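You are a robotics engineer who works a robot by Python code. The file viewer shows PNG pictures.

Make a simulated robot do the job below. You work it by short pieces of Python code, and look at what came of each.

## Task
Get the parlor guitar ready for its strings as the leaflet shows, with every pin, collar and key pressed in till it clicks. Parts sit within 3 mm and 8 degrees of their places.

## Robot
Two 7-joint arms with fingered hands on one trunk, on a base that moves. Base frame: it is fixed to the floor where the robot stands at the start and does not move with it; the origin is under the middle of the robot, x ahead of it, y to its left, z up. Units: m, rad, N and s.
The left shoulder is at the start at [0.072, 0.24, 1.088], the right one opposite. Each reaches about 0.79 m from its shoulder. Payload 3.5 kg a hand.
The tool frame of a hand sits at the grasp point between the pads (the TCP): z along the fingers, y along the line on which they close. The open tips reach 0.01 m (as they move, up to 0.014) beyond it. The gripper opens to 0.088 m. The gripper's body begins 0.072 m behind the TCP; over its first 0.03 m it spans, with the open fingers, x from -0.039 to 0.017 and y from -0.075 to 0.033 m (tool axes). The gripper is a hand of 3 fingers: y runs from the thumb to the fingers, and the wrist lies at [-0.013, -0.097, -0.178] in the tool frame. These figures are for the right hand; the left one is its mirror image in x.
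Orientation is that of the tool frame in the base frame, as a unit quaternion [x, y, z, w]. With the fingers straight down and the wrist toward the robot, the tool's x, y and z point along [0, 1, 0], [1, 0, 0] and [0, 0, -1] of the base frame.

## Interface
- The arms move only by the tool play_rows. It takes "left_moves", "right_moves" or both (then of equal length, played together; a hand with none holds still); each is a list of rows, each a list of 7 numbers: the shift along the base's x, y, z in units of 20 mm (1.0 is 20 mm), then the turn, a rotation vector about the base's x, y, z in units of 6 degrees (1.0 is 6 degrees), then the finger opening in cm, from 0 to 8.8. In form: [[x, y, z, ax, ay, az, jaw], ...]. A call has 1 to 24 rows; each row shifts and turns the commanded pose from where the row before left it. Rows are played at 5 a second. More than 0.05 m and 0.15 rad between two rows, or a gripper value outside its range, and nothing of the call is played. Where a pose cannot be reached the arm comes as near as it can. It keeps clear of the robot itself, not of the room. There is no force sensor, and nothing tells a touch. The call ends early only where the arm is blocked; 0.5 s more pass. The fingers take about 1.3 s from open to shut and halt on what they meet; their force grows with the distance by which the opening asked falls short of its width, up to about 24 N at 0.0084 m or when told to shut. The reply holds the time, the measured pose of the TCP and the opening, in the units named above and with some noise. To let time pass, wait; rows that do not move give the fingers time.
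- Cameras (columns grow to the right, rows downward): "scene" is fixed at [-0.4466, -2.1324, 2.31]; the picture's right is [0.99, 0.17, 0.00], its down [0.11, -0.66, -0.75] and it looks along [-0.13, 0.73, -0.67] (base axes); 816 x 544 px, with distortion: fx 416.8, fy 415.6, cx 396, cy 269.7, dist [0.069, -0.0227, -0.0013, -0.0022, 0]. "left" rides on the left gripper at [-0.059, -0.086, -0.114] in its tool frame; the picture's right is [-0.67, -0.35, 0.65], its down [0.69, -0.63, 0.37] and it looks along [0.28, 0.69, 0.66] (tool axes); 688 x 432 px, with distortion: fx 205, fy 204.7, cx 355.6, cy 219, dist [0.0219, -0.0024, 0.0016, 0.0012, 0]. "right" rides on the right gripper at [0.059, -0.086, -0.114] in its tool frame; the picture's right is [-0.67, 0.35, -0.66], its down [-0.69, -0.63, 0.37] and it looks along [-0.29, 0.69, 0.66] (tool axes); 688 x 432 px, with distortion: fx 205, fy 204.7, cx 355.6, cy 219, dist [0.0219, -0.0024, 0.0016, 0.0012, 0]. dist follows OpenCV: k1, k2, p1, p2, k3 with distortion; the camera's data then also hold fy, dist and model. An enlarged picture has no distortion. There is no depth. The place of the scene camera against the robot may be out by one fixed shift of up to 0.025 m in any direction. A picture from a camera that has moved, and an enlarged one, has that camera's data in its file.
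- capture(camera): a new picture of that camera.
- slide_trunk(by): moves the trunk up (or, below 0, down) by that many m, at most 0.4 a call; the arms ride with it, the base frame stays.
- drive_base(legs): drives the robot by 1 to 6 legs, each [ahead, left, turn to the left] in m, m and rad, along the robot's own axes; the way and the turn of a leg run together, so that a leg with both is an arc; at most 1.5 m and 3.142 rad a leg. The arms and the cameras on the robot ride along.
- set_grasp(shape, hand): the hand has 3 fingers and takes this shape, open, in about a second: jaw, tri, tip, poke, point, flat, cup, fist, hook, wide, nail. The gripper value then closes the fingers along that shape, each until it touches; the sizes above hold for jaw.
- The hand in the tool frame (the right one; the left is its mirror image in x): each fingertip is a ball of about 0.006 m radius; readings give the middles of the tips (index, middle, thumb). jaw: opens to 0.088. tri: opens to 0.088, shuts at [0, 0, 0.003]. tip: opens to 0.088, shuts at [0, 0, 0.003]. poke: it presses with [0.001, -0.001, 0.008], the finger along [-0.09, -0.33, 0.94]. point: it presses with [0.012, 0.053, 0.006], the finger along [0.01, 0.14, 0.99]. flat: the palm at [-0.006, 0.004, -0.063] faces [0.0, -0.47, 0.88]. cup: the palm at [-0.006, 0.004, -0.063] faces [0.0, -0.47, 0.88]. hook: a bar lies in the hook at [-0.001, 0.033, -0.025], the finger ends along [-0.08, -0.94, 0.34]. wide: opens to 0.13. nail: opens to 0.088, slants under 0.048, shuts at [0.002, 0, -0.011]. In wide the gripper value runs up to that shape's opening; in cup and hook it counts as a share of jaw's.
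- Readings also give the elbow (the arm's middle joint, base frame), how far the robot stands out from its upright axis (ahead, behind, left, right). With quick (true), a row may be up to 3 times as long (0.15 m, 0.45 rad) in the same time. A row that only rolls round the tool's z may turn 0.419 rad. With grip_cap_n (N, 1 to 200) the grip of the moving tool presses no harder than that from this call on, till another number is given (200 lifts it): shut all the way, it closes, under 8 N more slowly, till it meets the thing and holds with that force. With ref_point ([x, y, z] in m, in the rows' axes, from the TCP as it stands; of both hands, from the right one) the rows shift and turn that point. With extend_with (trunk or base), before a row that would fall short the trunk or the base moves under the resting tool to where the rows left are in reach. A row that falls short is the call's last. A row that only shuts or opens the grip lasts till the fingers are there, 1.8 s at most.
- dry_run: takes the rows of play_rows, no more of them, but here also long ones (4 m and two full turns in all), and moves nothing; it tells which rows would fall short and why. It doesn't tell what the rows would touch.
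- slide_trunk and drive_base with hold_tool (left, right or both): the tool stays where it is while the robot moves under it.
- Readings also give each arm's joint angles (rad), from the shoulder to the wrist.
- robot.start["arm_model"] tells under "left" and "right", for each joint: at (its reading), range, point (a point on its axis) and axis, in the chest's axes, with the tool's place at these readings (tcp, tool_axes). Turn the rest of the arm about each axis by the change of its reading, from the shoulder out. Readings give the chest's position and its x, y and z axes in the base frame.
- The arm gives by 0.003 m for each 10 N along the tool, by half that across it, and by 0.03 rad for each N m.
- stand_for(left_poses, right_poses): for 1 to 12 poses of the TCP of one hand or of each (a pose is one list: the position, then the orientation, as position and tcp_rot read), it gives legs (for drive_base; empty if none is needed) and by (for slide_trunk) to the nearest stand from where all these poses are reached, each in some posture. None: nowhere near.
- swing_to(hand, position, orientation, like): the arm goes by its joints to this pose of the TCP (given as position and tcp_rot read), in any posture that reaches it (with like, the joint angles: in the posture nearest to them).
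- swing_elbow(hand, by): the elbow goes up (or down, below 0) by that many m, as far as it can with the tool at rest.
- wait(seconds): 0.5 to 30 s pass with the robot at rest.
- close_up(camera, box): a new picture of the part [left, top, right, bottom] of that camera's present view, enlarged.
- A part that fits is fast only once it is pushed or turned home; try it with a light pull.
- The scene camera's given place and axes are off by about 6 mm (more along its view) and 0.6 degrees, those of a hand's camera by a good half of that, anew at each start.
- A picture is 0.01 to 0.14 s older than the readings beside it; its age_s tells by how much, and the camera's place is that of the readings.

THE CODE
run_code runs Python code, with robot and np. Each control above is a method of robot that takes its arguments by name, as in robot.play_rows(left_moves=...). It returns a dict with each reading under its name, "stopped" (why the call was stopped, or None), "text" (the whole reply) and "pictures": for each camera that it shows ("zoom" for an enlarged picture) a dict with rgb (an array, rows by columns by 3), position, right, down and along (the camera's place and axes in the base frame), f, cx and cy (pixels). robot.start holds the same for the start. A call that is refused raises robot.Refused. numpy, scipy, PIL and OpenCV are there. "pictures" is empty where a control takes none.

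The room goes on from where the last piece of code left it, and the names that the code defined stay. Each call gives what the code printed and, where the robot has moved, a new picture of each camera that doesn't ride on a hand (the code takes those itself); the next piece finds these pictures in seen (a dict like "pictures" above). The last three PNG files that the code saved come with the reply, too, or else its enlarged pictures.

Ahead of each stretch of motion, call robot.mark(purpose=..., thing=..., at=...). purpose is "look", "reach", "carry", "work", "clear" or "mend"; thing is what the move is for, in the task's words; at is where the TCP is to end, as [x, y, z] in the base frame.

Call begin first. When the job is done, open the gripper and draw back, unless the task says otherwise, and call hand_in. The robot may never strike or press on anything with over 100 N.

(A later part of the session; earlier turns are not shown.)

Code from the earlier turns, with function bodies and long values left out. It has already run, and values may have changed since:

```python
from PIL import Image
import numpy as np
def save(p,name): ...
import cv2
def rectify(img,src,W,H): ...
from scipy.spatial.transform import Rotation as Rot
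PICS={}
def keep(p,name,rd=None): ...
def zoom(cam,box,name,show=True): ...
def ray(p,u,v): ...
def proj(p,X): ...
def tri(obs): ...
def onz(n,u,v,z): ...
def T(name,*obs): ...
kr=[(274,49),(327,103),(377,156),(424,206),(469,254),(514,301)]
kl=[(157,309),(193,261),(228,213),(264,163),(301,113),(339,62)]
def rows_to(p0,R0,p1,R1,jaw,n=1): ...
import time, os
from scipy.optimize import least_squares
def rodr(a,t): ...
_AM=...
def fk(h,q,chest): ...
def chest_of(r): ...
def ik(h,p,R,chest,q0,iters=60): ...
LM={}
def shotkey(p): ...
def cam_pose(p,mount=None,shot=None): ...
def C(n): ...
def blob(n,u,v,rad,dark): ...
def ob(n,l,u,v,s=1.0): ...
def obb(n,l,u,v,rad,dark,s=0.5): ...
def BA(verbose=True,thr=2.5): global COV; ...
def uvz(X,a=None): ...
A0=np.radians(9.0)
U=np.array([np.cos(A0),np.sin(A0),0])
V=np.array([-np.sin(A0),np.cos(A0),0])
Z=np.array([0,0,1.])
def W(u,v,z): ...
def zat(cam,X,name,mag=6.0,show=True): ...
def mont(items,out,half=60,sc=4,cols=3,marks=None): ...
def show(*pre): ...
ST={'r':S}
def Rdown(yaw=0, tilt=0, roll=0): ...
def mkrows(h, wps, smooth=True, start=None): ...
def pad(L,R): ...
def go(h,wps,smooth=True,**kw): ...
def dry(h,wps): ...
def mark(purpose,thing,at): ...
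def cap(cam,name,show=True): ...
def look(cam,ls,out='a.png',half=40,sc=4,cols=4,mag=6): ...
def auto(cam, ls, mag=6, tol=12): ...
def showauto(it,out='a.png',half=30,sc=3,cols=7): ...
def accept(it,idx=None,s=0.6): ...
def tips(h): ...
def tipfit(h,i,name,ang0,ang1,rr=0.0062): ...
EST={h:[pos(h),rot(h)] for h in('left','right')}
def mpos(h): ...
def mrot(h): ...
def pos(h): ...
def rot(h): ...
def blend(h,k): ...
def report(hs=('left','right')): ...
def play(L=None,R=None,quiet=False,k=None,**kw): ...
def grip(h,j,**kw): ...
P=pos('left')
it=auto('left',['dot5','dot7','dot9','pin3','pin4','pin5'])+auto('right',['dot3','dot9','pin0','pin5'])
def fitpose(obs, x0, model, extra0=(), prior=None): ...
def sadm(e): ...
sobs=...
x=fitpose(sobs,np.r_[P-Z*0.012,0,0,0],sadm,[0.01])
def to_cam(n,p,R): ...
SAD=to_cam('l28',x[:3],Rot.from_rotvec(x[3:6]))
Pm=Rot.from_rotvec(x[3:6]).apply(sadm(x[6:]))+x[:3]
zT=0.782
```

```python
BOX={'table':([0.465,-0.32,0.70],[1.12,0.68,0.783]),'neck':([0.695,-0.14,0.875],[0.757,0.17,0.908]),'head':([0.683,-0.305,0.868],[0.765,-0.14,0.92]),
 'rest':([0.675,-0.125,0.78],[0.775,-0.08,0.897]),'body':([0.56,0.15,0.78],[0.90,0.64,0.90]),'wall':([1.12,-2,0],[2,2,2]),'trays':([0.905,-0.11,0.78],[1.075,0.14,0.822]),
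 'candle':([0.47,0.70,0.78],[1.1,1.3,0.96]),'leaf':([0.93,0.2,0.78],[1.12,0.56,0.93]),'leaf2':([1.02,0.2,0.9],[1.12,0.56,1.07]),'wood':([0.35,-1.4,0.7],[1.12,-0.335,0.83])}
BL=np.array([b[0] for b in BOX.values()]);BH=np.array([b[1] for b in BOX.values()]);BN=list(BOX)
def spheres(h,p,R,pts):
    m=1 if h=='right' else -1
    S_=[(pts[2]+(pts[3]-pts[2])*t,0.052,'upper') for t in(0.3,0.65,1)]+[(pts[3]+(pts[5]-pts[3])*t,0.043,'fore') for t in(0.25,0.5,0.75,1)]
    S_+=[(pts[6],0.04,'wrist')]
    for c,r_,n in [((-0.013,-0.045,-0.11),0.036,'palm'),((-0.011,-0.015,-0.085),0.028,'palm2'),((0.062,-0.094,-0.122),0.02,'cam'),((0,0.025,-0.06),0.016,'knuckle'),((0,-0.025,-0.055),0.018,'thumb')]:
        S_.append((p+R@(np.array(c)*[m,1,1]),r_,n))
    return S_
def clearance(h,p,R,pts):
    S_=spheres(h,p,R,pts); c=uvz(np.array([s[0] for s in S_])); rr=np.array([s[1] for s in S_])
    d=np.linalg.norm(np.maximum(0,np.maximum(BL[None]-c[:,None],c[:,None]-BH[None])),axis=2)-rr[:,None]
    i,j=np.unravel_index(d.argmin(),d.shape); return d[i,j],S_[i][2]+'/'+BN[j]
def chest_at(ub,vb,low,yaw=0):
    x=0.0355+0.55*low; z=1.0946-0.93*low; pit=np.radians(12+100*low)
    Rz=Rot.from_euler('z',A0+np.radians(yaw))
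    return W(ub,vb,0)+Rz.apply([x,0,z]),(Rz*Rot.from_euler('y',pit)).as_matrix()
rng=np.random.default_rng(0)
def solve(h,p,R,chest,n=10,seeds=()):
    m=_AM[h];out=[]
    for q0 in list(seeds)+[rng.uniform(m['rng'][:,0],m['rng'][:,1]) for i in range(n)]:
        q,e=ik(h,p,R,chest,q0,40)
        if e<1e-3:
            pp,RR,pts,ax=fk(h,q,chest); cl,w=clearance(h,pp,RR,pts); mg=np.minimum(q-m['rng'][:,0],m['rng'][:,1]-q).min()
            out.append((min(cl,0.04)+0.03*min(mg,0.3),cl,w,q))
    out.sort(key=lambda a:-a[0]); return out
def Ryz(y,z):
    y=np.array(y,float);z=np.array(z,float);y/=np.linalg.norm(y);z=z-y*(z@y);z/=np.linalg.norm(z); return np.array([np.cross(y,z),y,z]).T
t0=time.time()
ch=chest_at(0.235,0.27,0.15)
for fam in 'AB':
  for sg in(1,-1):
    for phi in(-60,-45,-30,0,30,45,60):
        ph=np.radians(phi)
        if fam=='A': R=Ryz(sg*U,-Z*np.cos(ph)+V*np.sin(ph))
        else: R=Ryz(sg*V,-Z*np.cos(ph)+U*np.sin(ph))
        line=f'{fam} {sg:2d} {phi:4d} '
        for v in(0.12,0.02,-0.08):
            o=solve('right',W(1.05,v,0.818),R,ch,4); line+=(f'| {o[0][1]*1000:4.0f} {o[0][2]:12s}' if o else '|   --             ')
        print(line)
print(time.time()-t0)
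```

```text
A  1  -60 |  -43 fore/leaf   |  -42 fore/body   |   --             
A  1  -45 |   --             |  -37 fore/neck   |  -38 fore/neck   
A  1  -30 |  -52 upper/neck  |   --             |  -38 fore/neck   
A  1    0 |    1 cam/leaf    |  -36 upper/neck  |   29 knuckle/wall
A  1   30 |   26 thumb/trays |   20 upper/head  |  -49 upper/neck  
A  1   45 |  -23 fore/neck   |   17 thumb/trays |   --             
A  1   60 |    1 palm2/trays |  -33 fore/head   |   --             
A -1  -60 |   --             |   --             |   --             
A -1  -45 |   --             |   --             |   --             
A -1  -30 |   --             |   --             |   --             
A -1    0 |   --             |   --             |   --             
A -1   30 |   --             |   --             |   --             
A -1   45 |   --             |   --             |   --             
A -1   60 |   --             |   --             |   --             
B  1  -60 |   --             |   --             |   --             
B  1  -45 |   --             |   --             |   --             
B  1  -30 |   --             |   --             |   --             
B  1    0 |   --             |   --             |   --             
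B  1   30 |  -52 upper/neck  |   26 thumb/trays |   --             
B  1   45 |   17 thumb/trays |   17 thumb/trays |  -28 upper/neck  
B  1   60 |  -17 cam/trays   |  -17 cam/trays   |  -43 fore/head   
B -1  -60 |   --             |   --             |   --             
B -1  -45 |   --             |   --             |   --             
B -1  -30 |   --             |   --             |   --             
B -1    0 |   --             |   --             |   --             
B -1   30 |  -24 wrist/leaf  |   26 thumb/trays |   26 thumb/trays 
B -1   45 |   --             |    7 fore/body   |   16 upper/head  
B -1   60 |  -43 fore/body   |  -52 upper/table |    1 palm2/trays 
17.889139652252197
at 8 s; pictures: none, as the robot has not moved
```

```python
def best(h,p,R,ch,n=8):
    o=solve(h,p,R.as_matrix() if hasattr(R,'as_matrix') else R,ch,n)
    return (f'{o[0][1]*1000:4.0f} {o[0][2]:12s} q {o[0][3].round(2)} n={len(o)}' if o else '--')
for vb in(0.27,0.31):
    ch=chest_at(0.23,vb,0.0); print('stand',vb)
    for yaw in(-90,90): print(' L bridge',yaw,best('left',W(0.728,0.465,0.915),Rdown(yaw),ch))
    for yaw in(0,30,60,90): print(' R bridge',yaw,best('right',W(0.755,0.48,0.96),Rdown(yaw),ch))
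    for v in(0.115,-0.085):
        for yaw in(0,20): print(' R pin',v,yaw,best('right',W(0.927,v,0.817),Rdown(yaw),ch))
    for yaw in(0,90): print(' R nut',yaw,best('right',W(0.515,0.009,0.803),Rdown(yaw),ch))
    for yaw in(0,90): print(' R nutslot',yaw,best('right',W(0.724,-0.141,0.91),Rdown(yaw),ch))
```

```text
stand 0.27
 L bridge -90   52 thumb/body   q [ 1.23  1.24 -0.9   1.74 -1.54  1.41  1.85] n=3
 L bridge 90   52 thumb/body   q [ 2.5   0.53 -2.55  1.77  2.51 -1.37  3.  ] n=3
 R bridge 0   97 thumb/body   q [ 1.91 -0.06 -1.15  0.98 -2.86  1.88 -2.35] n=2
 R bridge 30   97 thumb/body   q [ 2.01  0.16 -1.42  1.17 -2.25  1.3  -2.46] n=2
 R bridge 60   97 thumb/body   q [ 2.32  0.17 -1.99  1.11  2.52 -0.61  0.24] n=3
 R bridge 90   97 thumb/body   q [ 1.82  0.07 -1.04  0.8   2.09 -1.36 -0.17] n=3
 R pin 0.115 0   17 thumb/body   q [ 1.73  0.73 -1.82  1.17 -2.14  0.83 -2.22] n=4
 R pin 0.115 20   20 cam/body     q [ 1.56  0.78 -1.52  1.13 -1.99  0.78 -2.86] n=3
 R pin -0.085 0   32 thumb/trays  q [ 1.46  0.01  1.49  1.08 -0.24 -1.38 -0.45] n=5
 R pin -0.085 20   32 thumb/trays  q [ 1.49  1.04 -1.58  0.92  2.2  -0.7  -0.14] n=7
 R nut 0 --
 R nut 90   57 thumb/table  q [-0.01  0.7   0.21  2.37  2.21 -2.18 -0.19] n=3
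 R nutslot 0   27 thumb/head   q [ 1.03  1.85 -1.02  2.03  1.52 -0.85  0.96] n=5
 R nutslot 90   27 thumb/head   q [ 0.87  1.37 -0.49  1.33 -1.7   1.94  1.09] n=2
stand 0.31
 L bridge -90   52 thumb/body   q [ 2.38 -0.13  2.57  1.75  0.98  1.98 -0.06] n=4
 L bridge 90   52 thumb/body   q [ 2.14  0.73 -1.95  1.72 -2.04  2.02 -0.99] n=2
 R bridge 0   69 upper/body   q [ 1.55 -0.14 -0.68  1.2   1.13 -2.31  1.96] n=6
 R bridge 30   97 thumb/body   q [ 1.71  0.2  -1.04  1.35  1.4  -1.67  1.43] n=5
 R bridge 60   22 upper/body   q [ 1.33 -0.4   0.    1.27  0.89 -2.09  0.4 ] n=1
 R bridge 90   97 thumb/body   q [ 1.85  0.27 -1.25  1.03  2.23 -1.22 -0.17] n=1
 R pin 0.115 0   17 thumb/body   q [ 1.24  0.71 -0.87  1.19  1.12 -1.29  1.09] n=6
 R pin 0.115 20   20 cam/body     q [ 1.5   0.86 -1.43  1.13  1.59 -0.79  0.58] n=3
 R pin -0.085 0   32 thumb/trays  q [ 1.05  0.86 -0.45  0.97  1.25 -1.2   0.45] n=4
 R pin -0.085 20   32 thumb/trays  q [ 1.67  0.33  2.13  0.78 -0.66 -1.3  -1.01] n=5
 R nut 0 --
 R nut 90   57 thumb/table  q [ 1.79  1.89 -2.3   2.32  2.37 -0.65 -1.34] n=4
 R nutslot 0   27 thumb/head   q [1.86 0.09 1.94 1.94 1.62 1.91 0.85] n=6
 R nutslot 90   27 thumb/head   q [ 1.97  1.48 -2.3   1.19 -0.76  1.57  0.71] n=2
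at 8 s; pictures: none, as the robot has not moved
```

```python
Rt=Rdown(-90-9)
wp=[dict(p=pos('left')+np.array([-0.005,0,0.06]),R=Rdown(-25)),dict(p=[0.505,0.165,0.965],R=Rt)]
print(dry('left',wp))
mark('carry','saddle',W(0.726,0.465,0.965))
go('left',wp)
zat('left',pos('left'),'l4',3.5)
```

```text
every row is in reach
left meas [527.4  83.3 965.8] est [524.6  84.  965. ] drot [-0.26 -0.19 -0.11] open 0.0 elbow [0.377 0.383 1.036] q [1.169, 1.011, -0.538, 1.721, 2.363, -1.792, -0.126] t 11.6
at 12 s; pictures: scene, l4.png
```

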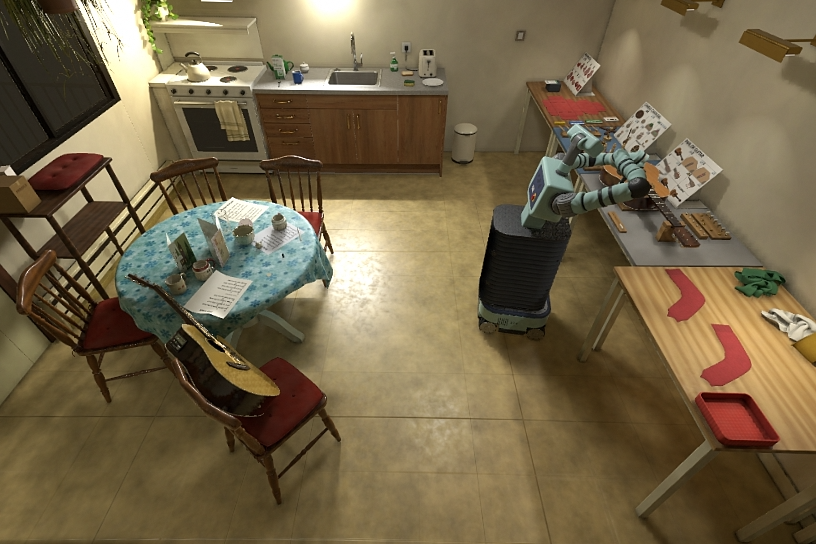

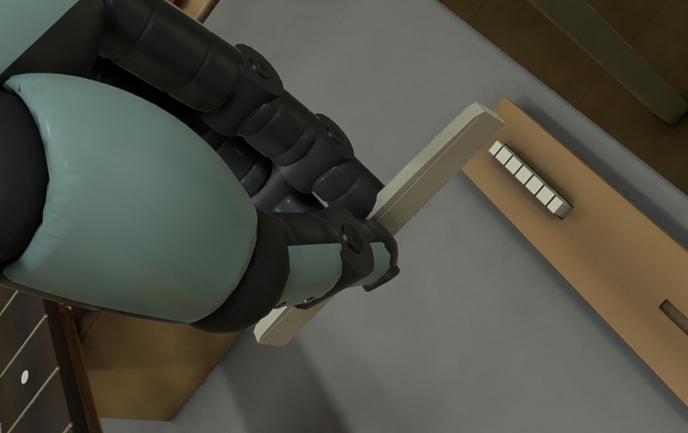

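```python
def from_cam(cam,rel):
    cap(cam,'tmp',False); t,Rc=cam_pose(PICS['tmp']); return t+Rc@rel[0],Rot.from_matrix(Rc)*rel[1]
p_,R_=from_cam('left',SAD); Pm=R_.apply(sadm([0.008]))+p_
nm=look('left',[Pm[1],Pm[3]],'a.png',half=60,sc=5,cols=2)
mont([(n,*uv,proj(C(n),Pm)) for n,l,uv in nm],'a.png',half=60,sc=5,cols=2)
_=look('left',['nut_af','nut_an','nut_bf','nut_bn','st3','st4','sslot_bn','dot3'],'b.png')
it=auto('left',['dot3','dot5','dot7','dot9']); showauto(it,'c.png')
```

```text
[('l36', '-', [345.4, 216.4]), ('l37', '-', [343.6, 217.5])]
[('l38', 'nut_af', [345.9, 216.4]), ('l38', 'nut_an', [362.7, 197.5]), ('l38', 'nut_bf', [234.8, 109.3]), ('l38', 'nut_bn', [249.5, 91.8]), ('l38', 'st3', [172.3, 126.4]), ('l39', 'st4', [345.7, 216.5]), ('l38', 'sslot_bn', [539.4, 364.0]), ('l40', 'dot3', [342.9, 217.7])]
[(0, 'dot3', [0.9, 1.9]), (1, 'dot5', [1.7, 2.4]), (2, 'dot7', [2.3, 2.0])]
at 12 s; pictures: a.png, b.png, c.png
```

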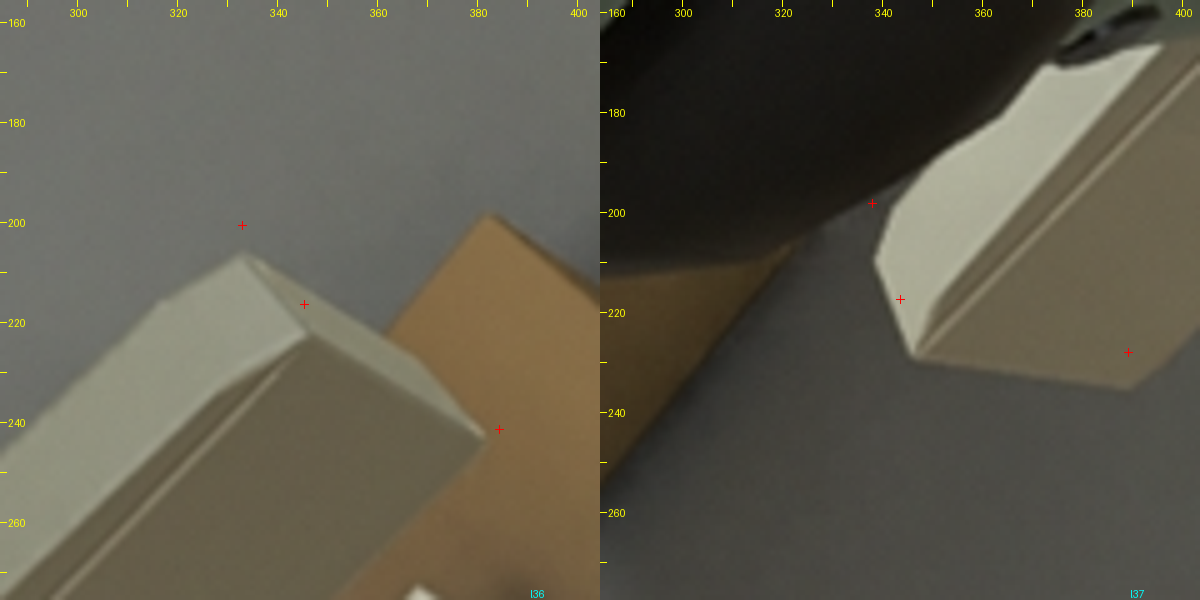

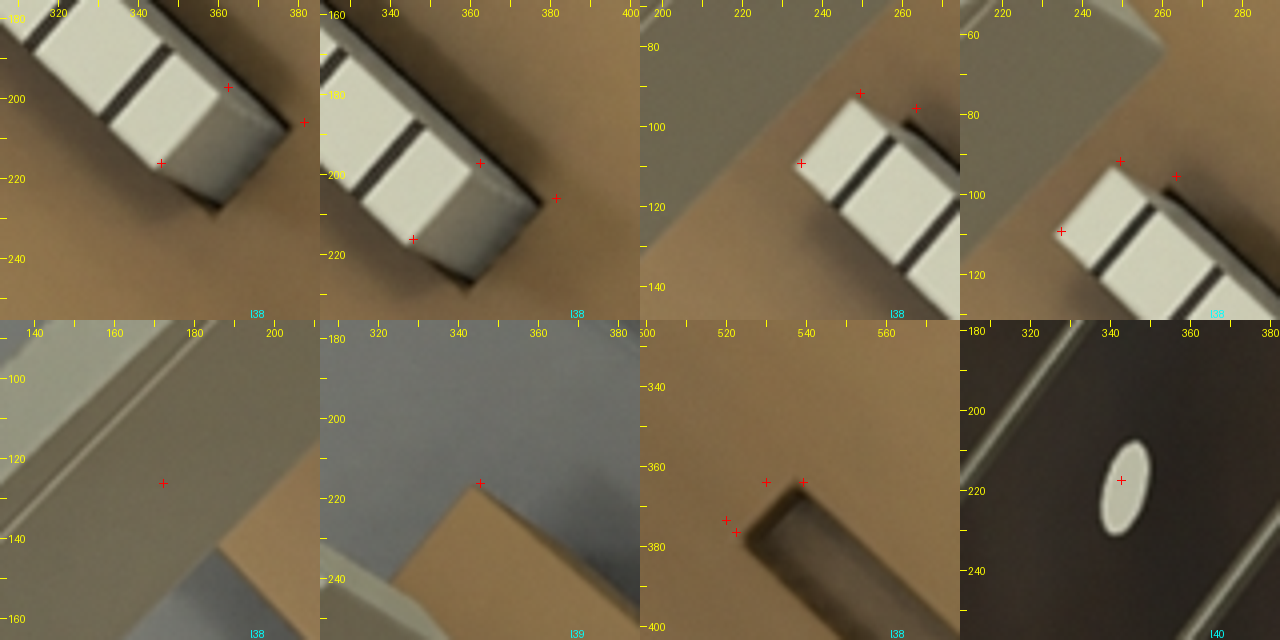

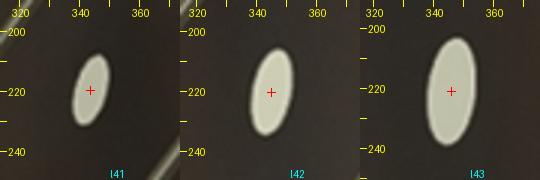

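```python
accept(it)
for n,l,u,v in [('l38','nut_af',344,217.8),('l38','nut_an',360.5,199),('l38','nut_bf',232.5,110.2),('l38','nut_bn',247.5,92.7),('l39','st4',343.3,216.3),('l38','sslot_bn',537.5,363.5),('l38','sslot_bf',523.5,378.7)]: ob(n,l,u,v,1.2)
BA()
def toolframe(h,p,R=None):
    # relative to the hand, by way of the camera that rides on it
    cap(h,'tmp',False); pc=PICS['tmp']; t,Rc=cam_pose(pc); c=Rc.T@(p-t)
    t0,R0=cam_pose(pc,shot=np.zeros(6)); pw=t0+R0@c
    return mrot(h).inv().apply(pw-mpos(h))
sobs2=[('l36',0,333.5,205.7),('l36',1,346,222),('l36',2,382,243),('l37',3,345.5,229.3),('l37',4,389.5,235.7),('l37',5,338.3,209.5)]
x2=fitpose(sobs2,np.r_[p_,R_.as_rotvec()],lambda e:sadm([0.008]))
print('now',toolframe('left',x2[:3]),np.degrees((Rot.from_rotvec(x2[3:6]).inv()*R_).as_rotvec()),'before',toolframe('left',p_))
print(uvz(Rot.from_rotvec(x2[3:6]).apply(Z)),uvz(R_.apply(Z)),ST['r']['left_fingertips'])
zat('right',pos('left'),'r4',6)
```

```text
n 151 rms px 0.55
left [ 1.43 -2.36  1.08] [-0.358  0.007  0.42 ] sd [1.02 0.7  1.03] [0.11  0.078 0.113]
right [-0.44 -0.87 -1.52] [-0.035  0.569 -0.241] sd [1.14 0.9  1.13] [0.1   0.098 0.127]
scene [9.66 8.93 7.84] [-0.395 -0.583  0.115] sd [7.35 6.54 6.31] [0.128 0.145 0.11 ]
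  out l_sad st2 [-2.3 -2.1]
res [-0.8 -0.2  0.7 -0.2  0.1  0.4  0.1 -0.1 -0.  -0.2 -0.   0.2]
now [-0.002  -0.0027  0.0111] [-1.2701  4.5631 -1.0771] before [-0.0022 -0.0028  0.0108]
[0.0091 0.0088 0.9999] [ 0.0088 -0.0738  0.9972] [[-0.0035, 0.0042, 0.0031], [0.0092, 0.0037, 0.0029], [0.0013, -0.0077, 0.0034]]
at 12 s; pictures: r4.png
```

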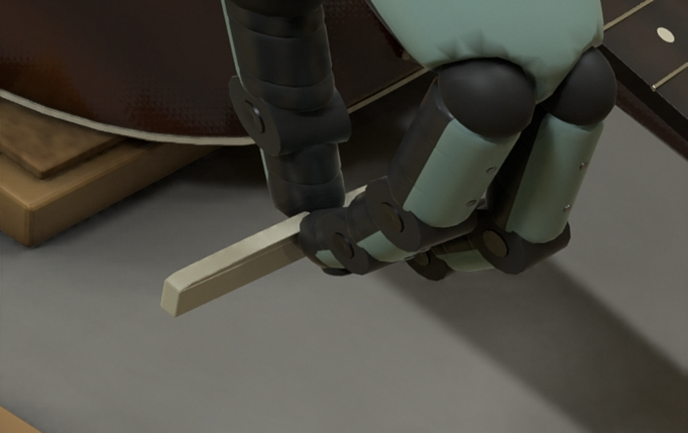

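```python
def resync(r):
    ST['r']=r
    for h in('left','right'): EST[h]=[mpos(h),mrot(h)]
b=np.array(ST['r']['robot x, y, heading']); tgt=W(0.222,0.30,0)[:2]; th=A0-b[2]
d=tgt-b[:2]; a=-(b[2]+th/2); leg=[float(d[0]*np.cos(a)-d[1]*np.sin(a)),float(d[0]*np.sin(a)+d[1]*np.cos(a)),float(th)]
print(leg)
mark('carry','saddle',W(0.726,0.465,0.965))
r=robot.drive_base(legs=[leg]); resync(r); print(r['text']); report(); b=r['robot x, y, heading']; print(uvz(np.r_[b[:2],0]),np.degrees(b[2]))
zat('left',W(0.727,0.47,0.925),'l5',2.5); zat('right',W(0.727,0.47,0.925),'r5',4.5)
```

```text
[0.19789770747292668, 0.3184214669154271, 0.16207963267948966]
time_s: 14.4
left_position: [0.6484, 0.5772, 0.9634]
left_tcp_rot: [0.997, 0.082, 0.001, 0.002]
left_opening: 0.0
left_shape: jaw
left_fingertips: [[-0.0063, 0.0041, 0.0031], [0.009, 0.0043, 0.003], [0.0013, -0.0077, 0.0034]]
left_joint angles: [1.168, 1.012, -0.538, 1.723, 2.363, -1.791, -0.124]
left_elbow: [0.4103, 0.8109, 1.0387]
right_position: [0.5782, 0.3771, 1.1018]
right_tcp_rot: [0.648, 0.761, -0.002, 0.0]
right_opening: 0.0877
right_shape: jaw
right_fingertips: [[0.0051, 0.0488, 0.0023], [-0.009, 0.0504, 0.0029], [-0.0001, -0.0498, 0.001]]
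right_joint angles: [2.288, 0.911, -1.29, 2.14, -2.208, 1.96, -2.044]
right_elbow: [0.5463, 0.0662, 1.2854]
trunk travel left (down, up): [-0.174, 0.28]
robot x, y, heading: [0.1734, 0.3288, 0.155]
stands out: [0.572, 0.244, 0.514, 0.374]
chest position: [0.2113, 0.3396, 1.0931]
chest axes: [[0.965, 0.1572, -0.2101], [-0.1611, 0.9869, -0.0016], [0.2071, 0.0354, 0.9777]]
left meas [730.7 468.7 963.4] est [730.7 468.7 963.4] drot [0. 0. 0.] open 0.0 elbow [0.532 0.737 1.039] q [1.168, 1.012, -0.538, 1.723, 2.363, -1.791, -0.124] t 14.4
right meas [ 630.1  282.  1101.8] est [ 630.1  282.  1101.8] drot [0. 0. 0.] open 0.0877 elbow [ 0.55  -0.02   1.285] q [2.288, 0.911, -1.29, 2.14, -2.208, 1.96, -2.044] t 14.4
[0.2227 0.2976 0.    ] 8.88084582452776
at 14 s; pictures: scene, l5.png, r5.png
```

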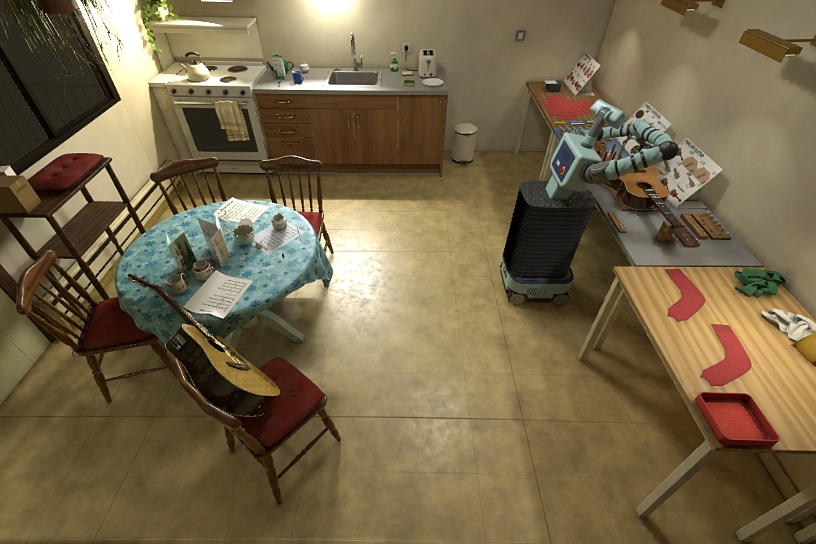

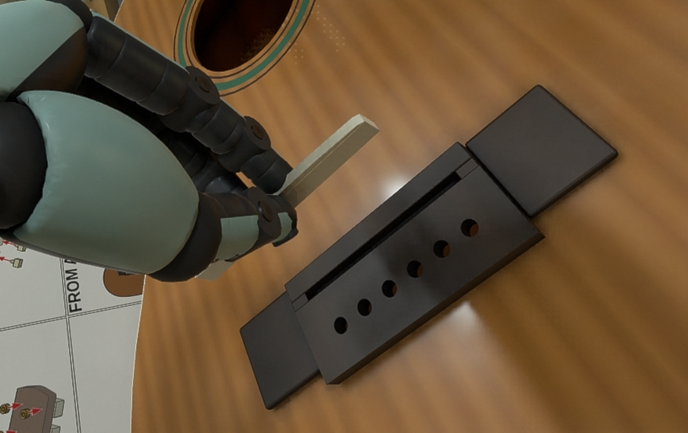

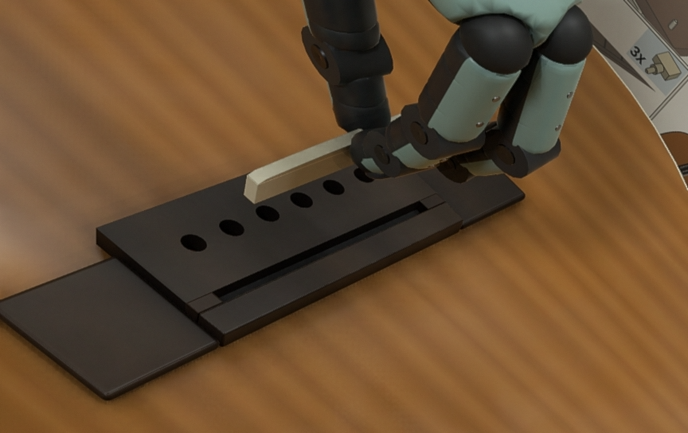

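```python
hl=[(470,228),(441,249),(415,269),(389,288),(364,307),(341,325)]; hr=[(194,242),(232,227),(268,213),(302,200),(334,187),(365,174)]
for i,(a,b) in enumerate(zip(hl,hr)):
    X,e=tri([(C('l5'),*a),(C('r5'),*b)]); print(i,uvz(X),e); LM[f'bh{i}']=X
def bright(n,g=0.55):
    PICS[n]['rgb']=(255*(np.asarray(PICS[n]['rgb'])/255.)**g).astype(np.uint8)
Xc=(LM['bh2']+LM['bh3'])/2
zat('left',Xc+W(-0.022,-0.008,0),'l6a',6,False);zat('left',Xc+W(0.022,-0.008,0),'l6b',6,False);zat('right',Xc+W(0,-0.008,0),'r6',6,False)
for n in('l6a','l6b','r6'): bright(n); Image.fromarray(PICS[n]['rgb']).resize((1376,866),Image.BICUBIC).save(n+'.png')
```

```text
0 [0.7008 0.489  0.9038] [0.6, 0.6]
1 [0.7124 0.4888 0.9039] [0.4, 0.4]
2 [0.7239 0.4887 0.9037] [0.5, 0.5]
3 [0.7354 0.4884 0.9037] [0.4, 0.4]
4 [0.747  0.4883 0.9038] [0.3, 0.3]
5 [0.7585 0.4883 0.9039] [0.6, 0.6]
at 14 s; pictures: l6a.png, l6b.png, r6.png
```

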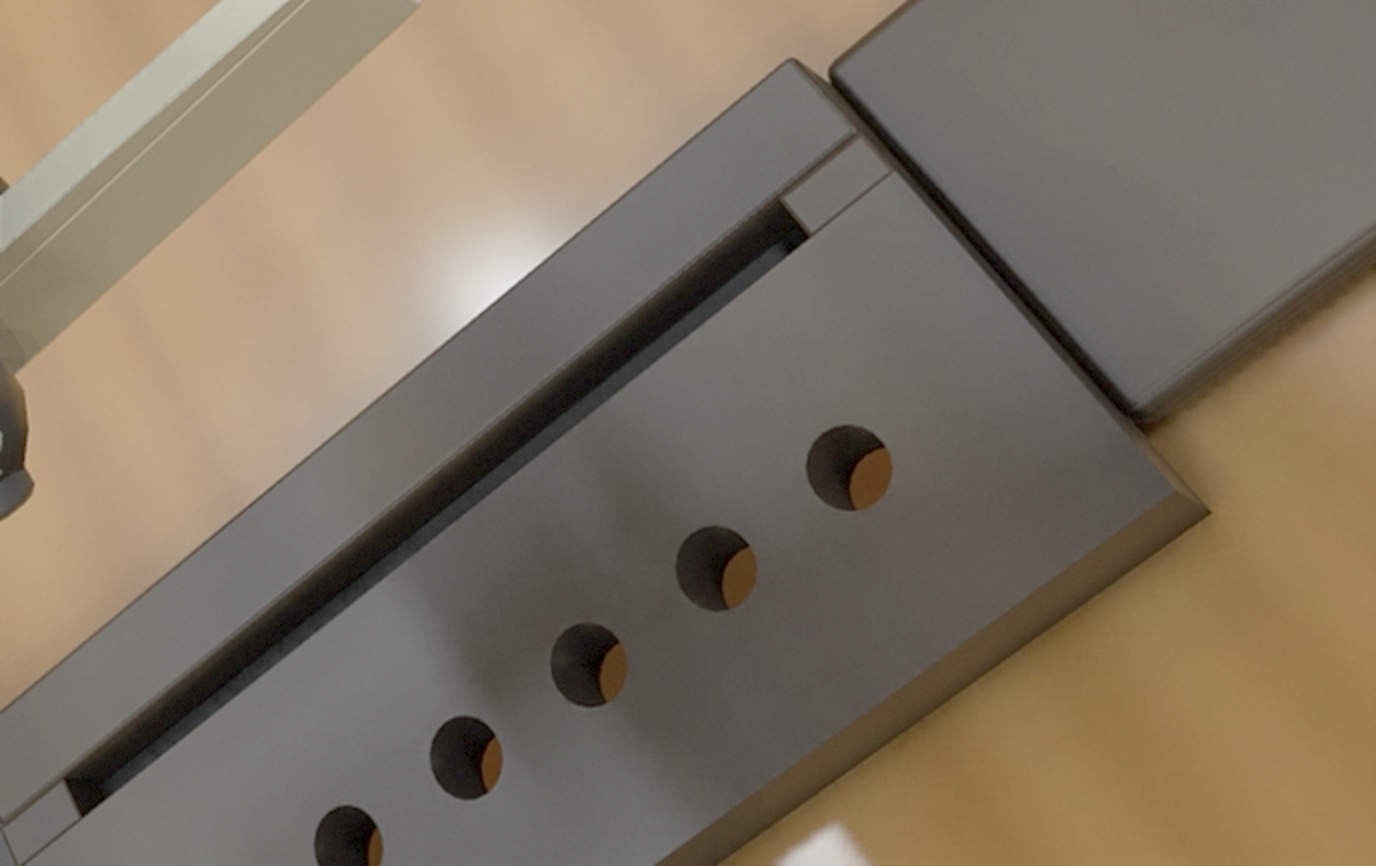

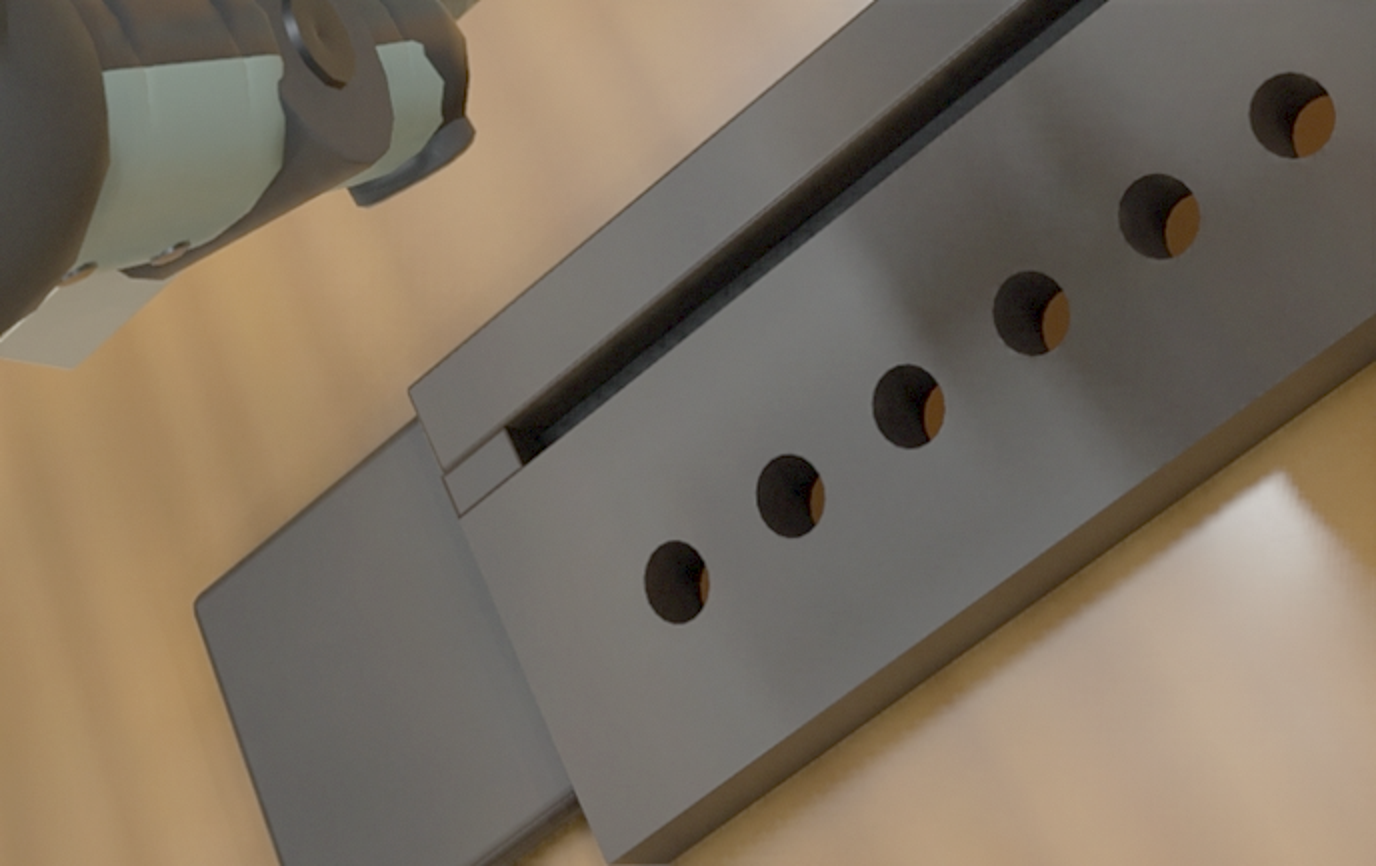

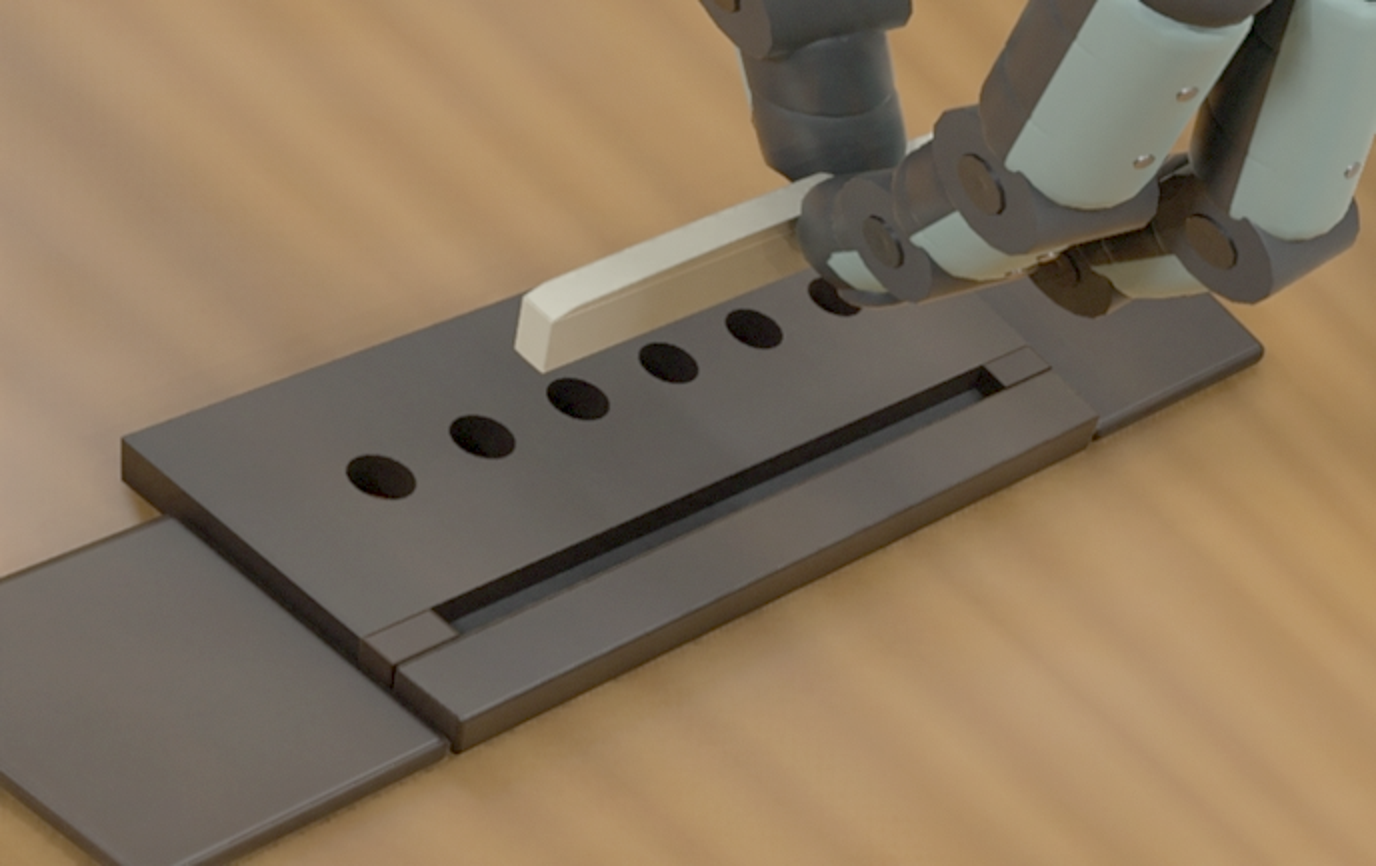

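```python
def ob2(n,l,x,y,s=1.0): ob(n,l,(x-0.5)/2,(y-0.5)/2,s)
for i,c in enumerate([(849,467),(716,568),(589,664),(466,757)]): ob2('l6a',f'bh{i}',*c,0.8)
for i,c in enumerate([(1292,115),(1159,216),(1032,313),(909,406),(791,496),(677,582)]):
    if i>3: ob2('l6b',f'bh{i}',*c,0.8)
for i,c in enumerate([(380,476),(482,436),(577,398),(668,362),(754,328)]): ob2('r6',f'bh{i}',*c,0.6)
ob2('l6a','bs_nn',779,197);ob2('r6','bs_nn',459,635);ob2('l6a','bs_nt',810,236);ob2('r6','bs_nt',431,608)
ob2('l6b','bs_fn',505,426);ob2('r6','bs_fn',1005,388);ob2('l6b','bs_ft',523,465);ob2('r6','bs_ft',982,365)
it=auto('right',['dot3','dot5','dot7','dot9','pin0','pin2','pin5','col0','col3','col5'])+auto('left',['dot3','dot5','dot7','dot9']); showauto(it,'c.png')
p_,R_=from_cam('left',to_cam('l36',x2[:3],Rot.from_rotvec(x2[3:6]))); Pm=R_.apply(sadm([0.008]))+p_
nm=look('left',[Pm[1],Pm[3]],'a.png',half=60,sc=5,cols=2)
mont([(n,*uv,proj(C(n),Pm)) for n,l,uv in nm]+[('r6',*proj(C('r6'),Pm[1])[0],proj(C('r6'),Pm))],'a.png',half=50,sc=5,cols=3)
```

```text
[(0, 'dot3', [-0.7, 1.2]), (1, 'dot5', [-0.4, 1.2]), (2, 'dot7', [-0.2, 1.3]), (3, 'dot9', [-18.3, 3.4]), (4, 'pin0', [-0.4, 0.1]), (5, 'pin2', [1.6, -0.1]), (6, 'pin5', [3.5, -3.0]), (7, 'col0', [9.0, -6.2]), (8, 'col3', [7.9, 8.8]), (9, 'col5', [0.7, 3.2]), (10, 'dot3', [4.7, -1.1]), (11, 'dot5', [4.5, -0.9]), (12, 'dot7', [4.3, -0.9]), (13, 'dot9', [4.5, -1.0])]
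[('l49', '-', [345.7, 216.6]), ('l50', '-', [343.6, 218.2])]
at 14 s; pictures: c.png, a.png
```

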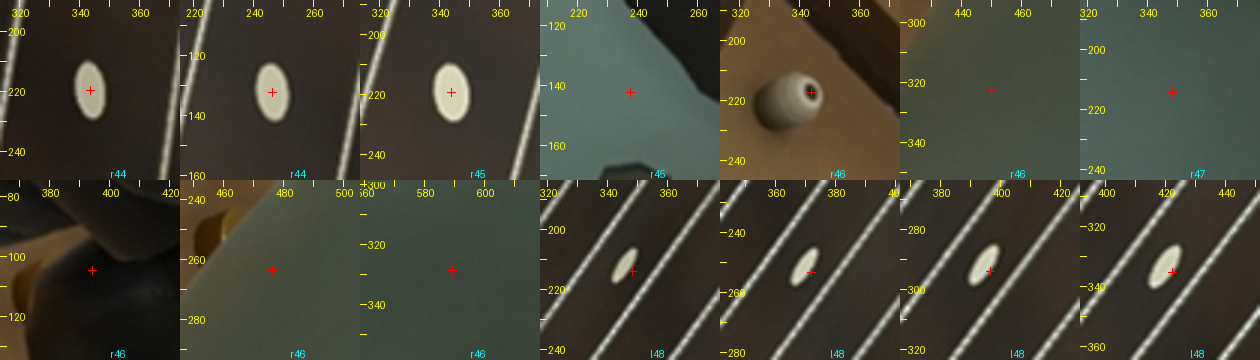

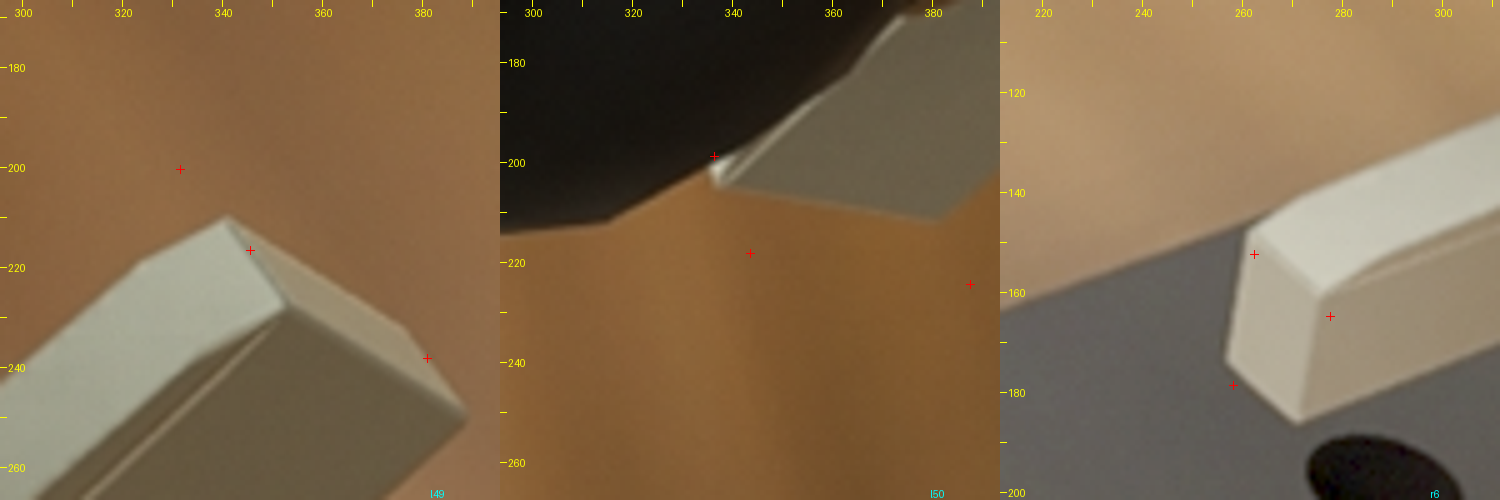

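```python
from scipy import ndimage as ndi
def blob(n,u,v,rad,dark):
    g=np.asarray(PICS[n]['rgb']).astype(np.float32).mean(2); g=-g if dark else g
    r=int(rad*1.6+8); x0,y0=int(round(u)),int(round(v))
    if x0-r<0 or y0-r<0 or x0+r>=g.shape[1] or y0+r>=g.shape[0]: return None
    w=cv2.resize(g[y0-r:y0+r+1,x0-r:x0+r+1],None,fx=4,fy=4,interpolation=cv2.INTER_CUBIC); best=None
    sm=cv2.GaussianBlur(w,(0,0),rad*0.25*4); bg=cv2.GaussianBlur(w,(0,0),rad*1.0*4)
    yy,xx=np.mgrid[:w.shape[0],:w.shape[1]]; c=(r+0.5)*4-0.5
    sc=(sm-bg)*np.exp(-((xx-c)**2+(yy-c)**2)/(2*(4*(rad+6))**2)); iy,ix=np.unravel_index(sc.argmax(),sc.shape)
    d=np.hypot(xx-ix,yy-iy)/4; hi=np.percentile(w[d<rad*0.3+0.5],70); lo=np.percentile(w[(d<rad*1.25)&(d>rad*0.8)],45)
    lab,nn=ndi.label(w>(hi+lo)/2); m=lab==lab[iy,ix]
    if lab[iy,ix]==0 or m.sum()/16>np.pi*rad*rad*1.5: return None
    m=ndi.binary_fill_holes(m)
    return x0-r+(xx[m].mean()+0.5)/4-0.5,y0-r+(yy[m].mean()+0.5)/4-0.5
it=[(n,l,blob(n,*uv,0.0055*PICS[n]['f']/np.linalg.norm(LM[l]-PICS[n]['position']),False),uv) for n,l,b,uv in it if l.startswith('dot') and (n,l)!=('r45','dot9')]+[it[4]]
showauto(it,'c.png'); accept(it); BA(); show('bh','bs')
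sobs3=[('l49',0,341,209.3),('l49',1,353,227.3),('l49',2,389,249.7),('l50',3,336.7,205),('l50',4,381,211.7),('r6',0,275.7,160.7),('r6',1,260.7,147.3),('r6',2,256.3,174)]
x3=fitpose(sobs3,np.r_[p_,R_.as_rotvec()],lambda e:sadm([0.008]))
R3=Rot.from_rotvec(x3[3:6]); print(uvz(x3[:3]),uvz(R3.apply(V)),uvz(R3.apply(Z)),toolframe('left',x3[:3]))
slot=(LM['bs_nn']+LM['bs_nt']+LM['bs_fn']+LM['bs_ft'])/4; sd=LM['bs_fn']+LM['bs_ft']-LM['bs_nn']-LM['bs_nt']; print(uvz(slot),uvz(sd)/2)
```

```text
[(0, 'dot3', [-0.7, 1.2]), (1, 'dot5', [-0.4, 1.1]), (2, 'dot7', [-0.2, 1.3]), (3, 'dot3', [2.1, -3.1]), (4, 'dot5', [2.0, -2.7]), (5, 'dot7', [2.0, -3.0]), (6, 'dot9', [2.0, -2.8]), (7, 'pin0', [-0.4, 0.1])]
n 177 rms px 0.52
left [ 1.33 -2.24  1.17] [-0.404 -0.009  0.372] sd [1.01 0.67 1.01] [0.084 0.066 0.08 ]
right [-0.61 -1.15 -1.55] [-0.007  0.556 -0.283] sd [1.09 0.81 1.08] [0.078 0.09  0.08 ]
scene [10.57  7.75  8.06] [-0.423 -0.597  0.1  ] sd [5.68 6.22 5.67] [0.121 0.117 0.094]
  out l_sad st2 [-2.3 -2.1]
bh0 [700.6 489.3 904.6] [0.5 0.5 1.6]
bh1 [712.1 489.1 904.5] [0.5 0.5 1.6]
bh2 [723.6 489.1 904.5] [0.6 0.5 1.6]
bh3 [735.1 489.  904.5] [0.6 0.5 1.6]
bh4 [746.7 488.9 904.3] [0.6 0.5 1.6]
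bh5 [758.5 488.3 903.9] [0. 0. 0.]
bs_nn [692.6 471.3 904.4] [0.5 0.5 1.6]
bs_nt [692.8 475.  904.4] [0.5 0.5 1.6]
bs_fn [765.9 470.9 904.2] [0.6 0.5 1.6]
bs_ft [765.9 474.5 904.4] [0.6 0.5 1.6]
res [-0.7  0.5  0.4 -0.1  0.  -0.4  0.3 -0.3 -0.2  0.3 -0.5 -0.1  0.1  0.6  0.1 -0.4]
[0.7305 0.4708 0.9539] [ 1.      0.0033 -0.0063] [0.0063 0.0027 1.    ] [-0.0006 -0.0023  0.0093]
[0.7293 0.4729 0.9043] [ 0.0732 -0.0005 -0.0001]
at 14 s; pictures: c.png
```

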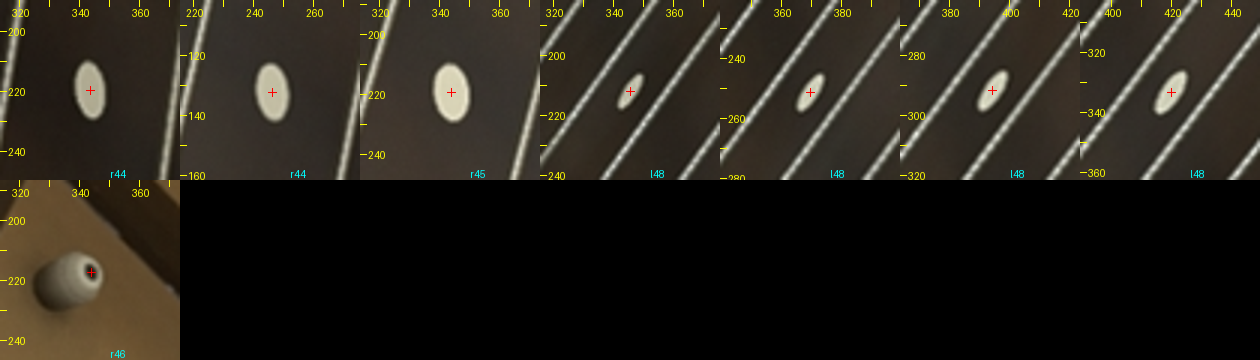

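```python
def align(a1,a2,b1,b2):
    def fr(a,b):
        a=a/np.linalg.norm(a); b=b-a*(a@b); b/=np.linalg.norm(b); return np.array([a,b,np.cross(a,b)]).T
    return Rot.from_matrix(fr(b1,b2)@fr(a1,a2).T)
def carry_to(h,ref,target,dR=None):
    dR=Rot.identity() if dR is None else dR
    return dict(p=target+dR.apply(pos(h)-ref),R=dR*rot(h))
sdir=np.r_[sd[:2],0]
dR=align(R3.apply(V),R3.apply(Z),sdir,Z); print(np.degrees(dR.as_rotvec()))
SAD=to_cam('l49',x3[:3],R3)
w=carry_to('left',x3[:3],slot+Z*0.0025,dR)
mark('carry','saddle',w['p']-Z*0.005)
go('left',[dict(p=w['p']+Z*0.010,R=w['R'],v=0.014),dict(p=w['p'],v=0.005)])
p_,R_=from_cam('left',SAD); Pm=R_.apply(sadm([0.008]))+p_
nm=look('left',[Pm[2],Pm[4]],'a.png',half=60)+look('right',[Pm[2],Pm[4]],'a.png',half=60)
for n in {n for n,l,uv in nm}: bright(n,0.6)
mont([(n,*uv,proj(C(n),np.vstack([Pm,[LM[k] for k in LM if k.startswith('bs')]]))) for n,l,uv in nm],'a.png',half=55,sc=6,cols=2)
```

```text
[ 0.2081 -0.332  -0.5604]
STOPPED: stopped in row 6 (left hand): the arm was blocked; the commanded pose is now the measured one
time_s: 17.4
left_position: [0.6487, 0.5817, 0.9305]
left_tcp_rot: [0.997, 0.079, 0.013, 0.001]
left_opening: 0.0
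left_shape: jaw
left_fingertips: [[-0.0063, 0.0041, 0.0031], [0.009, 0.0043, 0.003], [0.0013, -0.0077, 0.0034]]
left_joint angles: [1.101, 1.019, -0.569, 1.735, 2.283, -1.693, -0.234]
left_elbow: [0.4009, 0.8152, 1.0239]
right_position: [0.5753, 0.3751, 1.1029]
right_tcp_rot: [0.648, 0.762, 0.001, 0.0]
right_opening: 0.0877
right_shape: jaw
right_fingertips: [[0.0051, 0.0488, 0.0023], [-0.009, 0.0504, 0.0029], [-0.0001, -0.0498, 0.001]]
right_joint angles: [2.29, 0.913, -1.288, 2.143, -2.208, 1.962, -2.04]
right_elbow: [0.5459, 0.0672, 1.2853]
left joints allow a turn about the tool's z of: [0.873, -2.269]
trunk travel left (down, up): [-0.175, 0.28]
robot x, y, heading: [0.1733, 0.3287, 0.155]
stands out: [0.569, 0.244, 0.518, 0.376]
chest position: [0.2092, 0.3376, 1.0947]
chest axes: [[0.9653, 0.1573, -0.2083], [-0.1609, 0.987, -0.0003], [0.2055, 0.0339, 0.9781]]
stopped in row 6 (left hand): the arm was blocked; the commanded pose is now the measured one
left meas [731.7 473.1 930.5] est [729.5 470.7 916.3] drot [-0.15 -1.02  0.22] open 0.0 elbow [0.523 0.742 1.024] q [1.101, 1.019, -0.569, 1.735, 2.283, -1.693, -0.234] t 17.4
[('l51', '-', [346.0, 221.0]), ('l52', '-', [343.9, 217.6])]
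[('r53', '-', [340.3, 217.8]), ('r53', '-', [614.4, 98.9])]
at 18 s; pictures: scene, a.png
```

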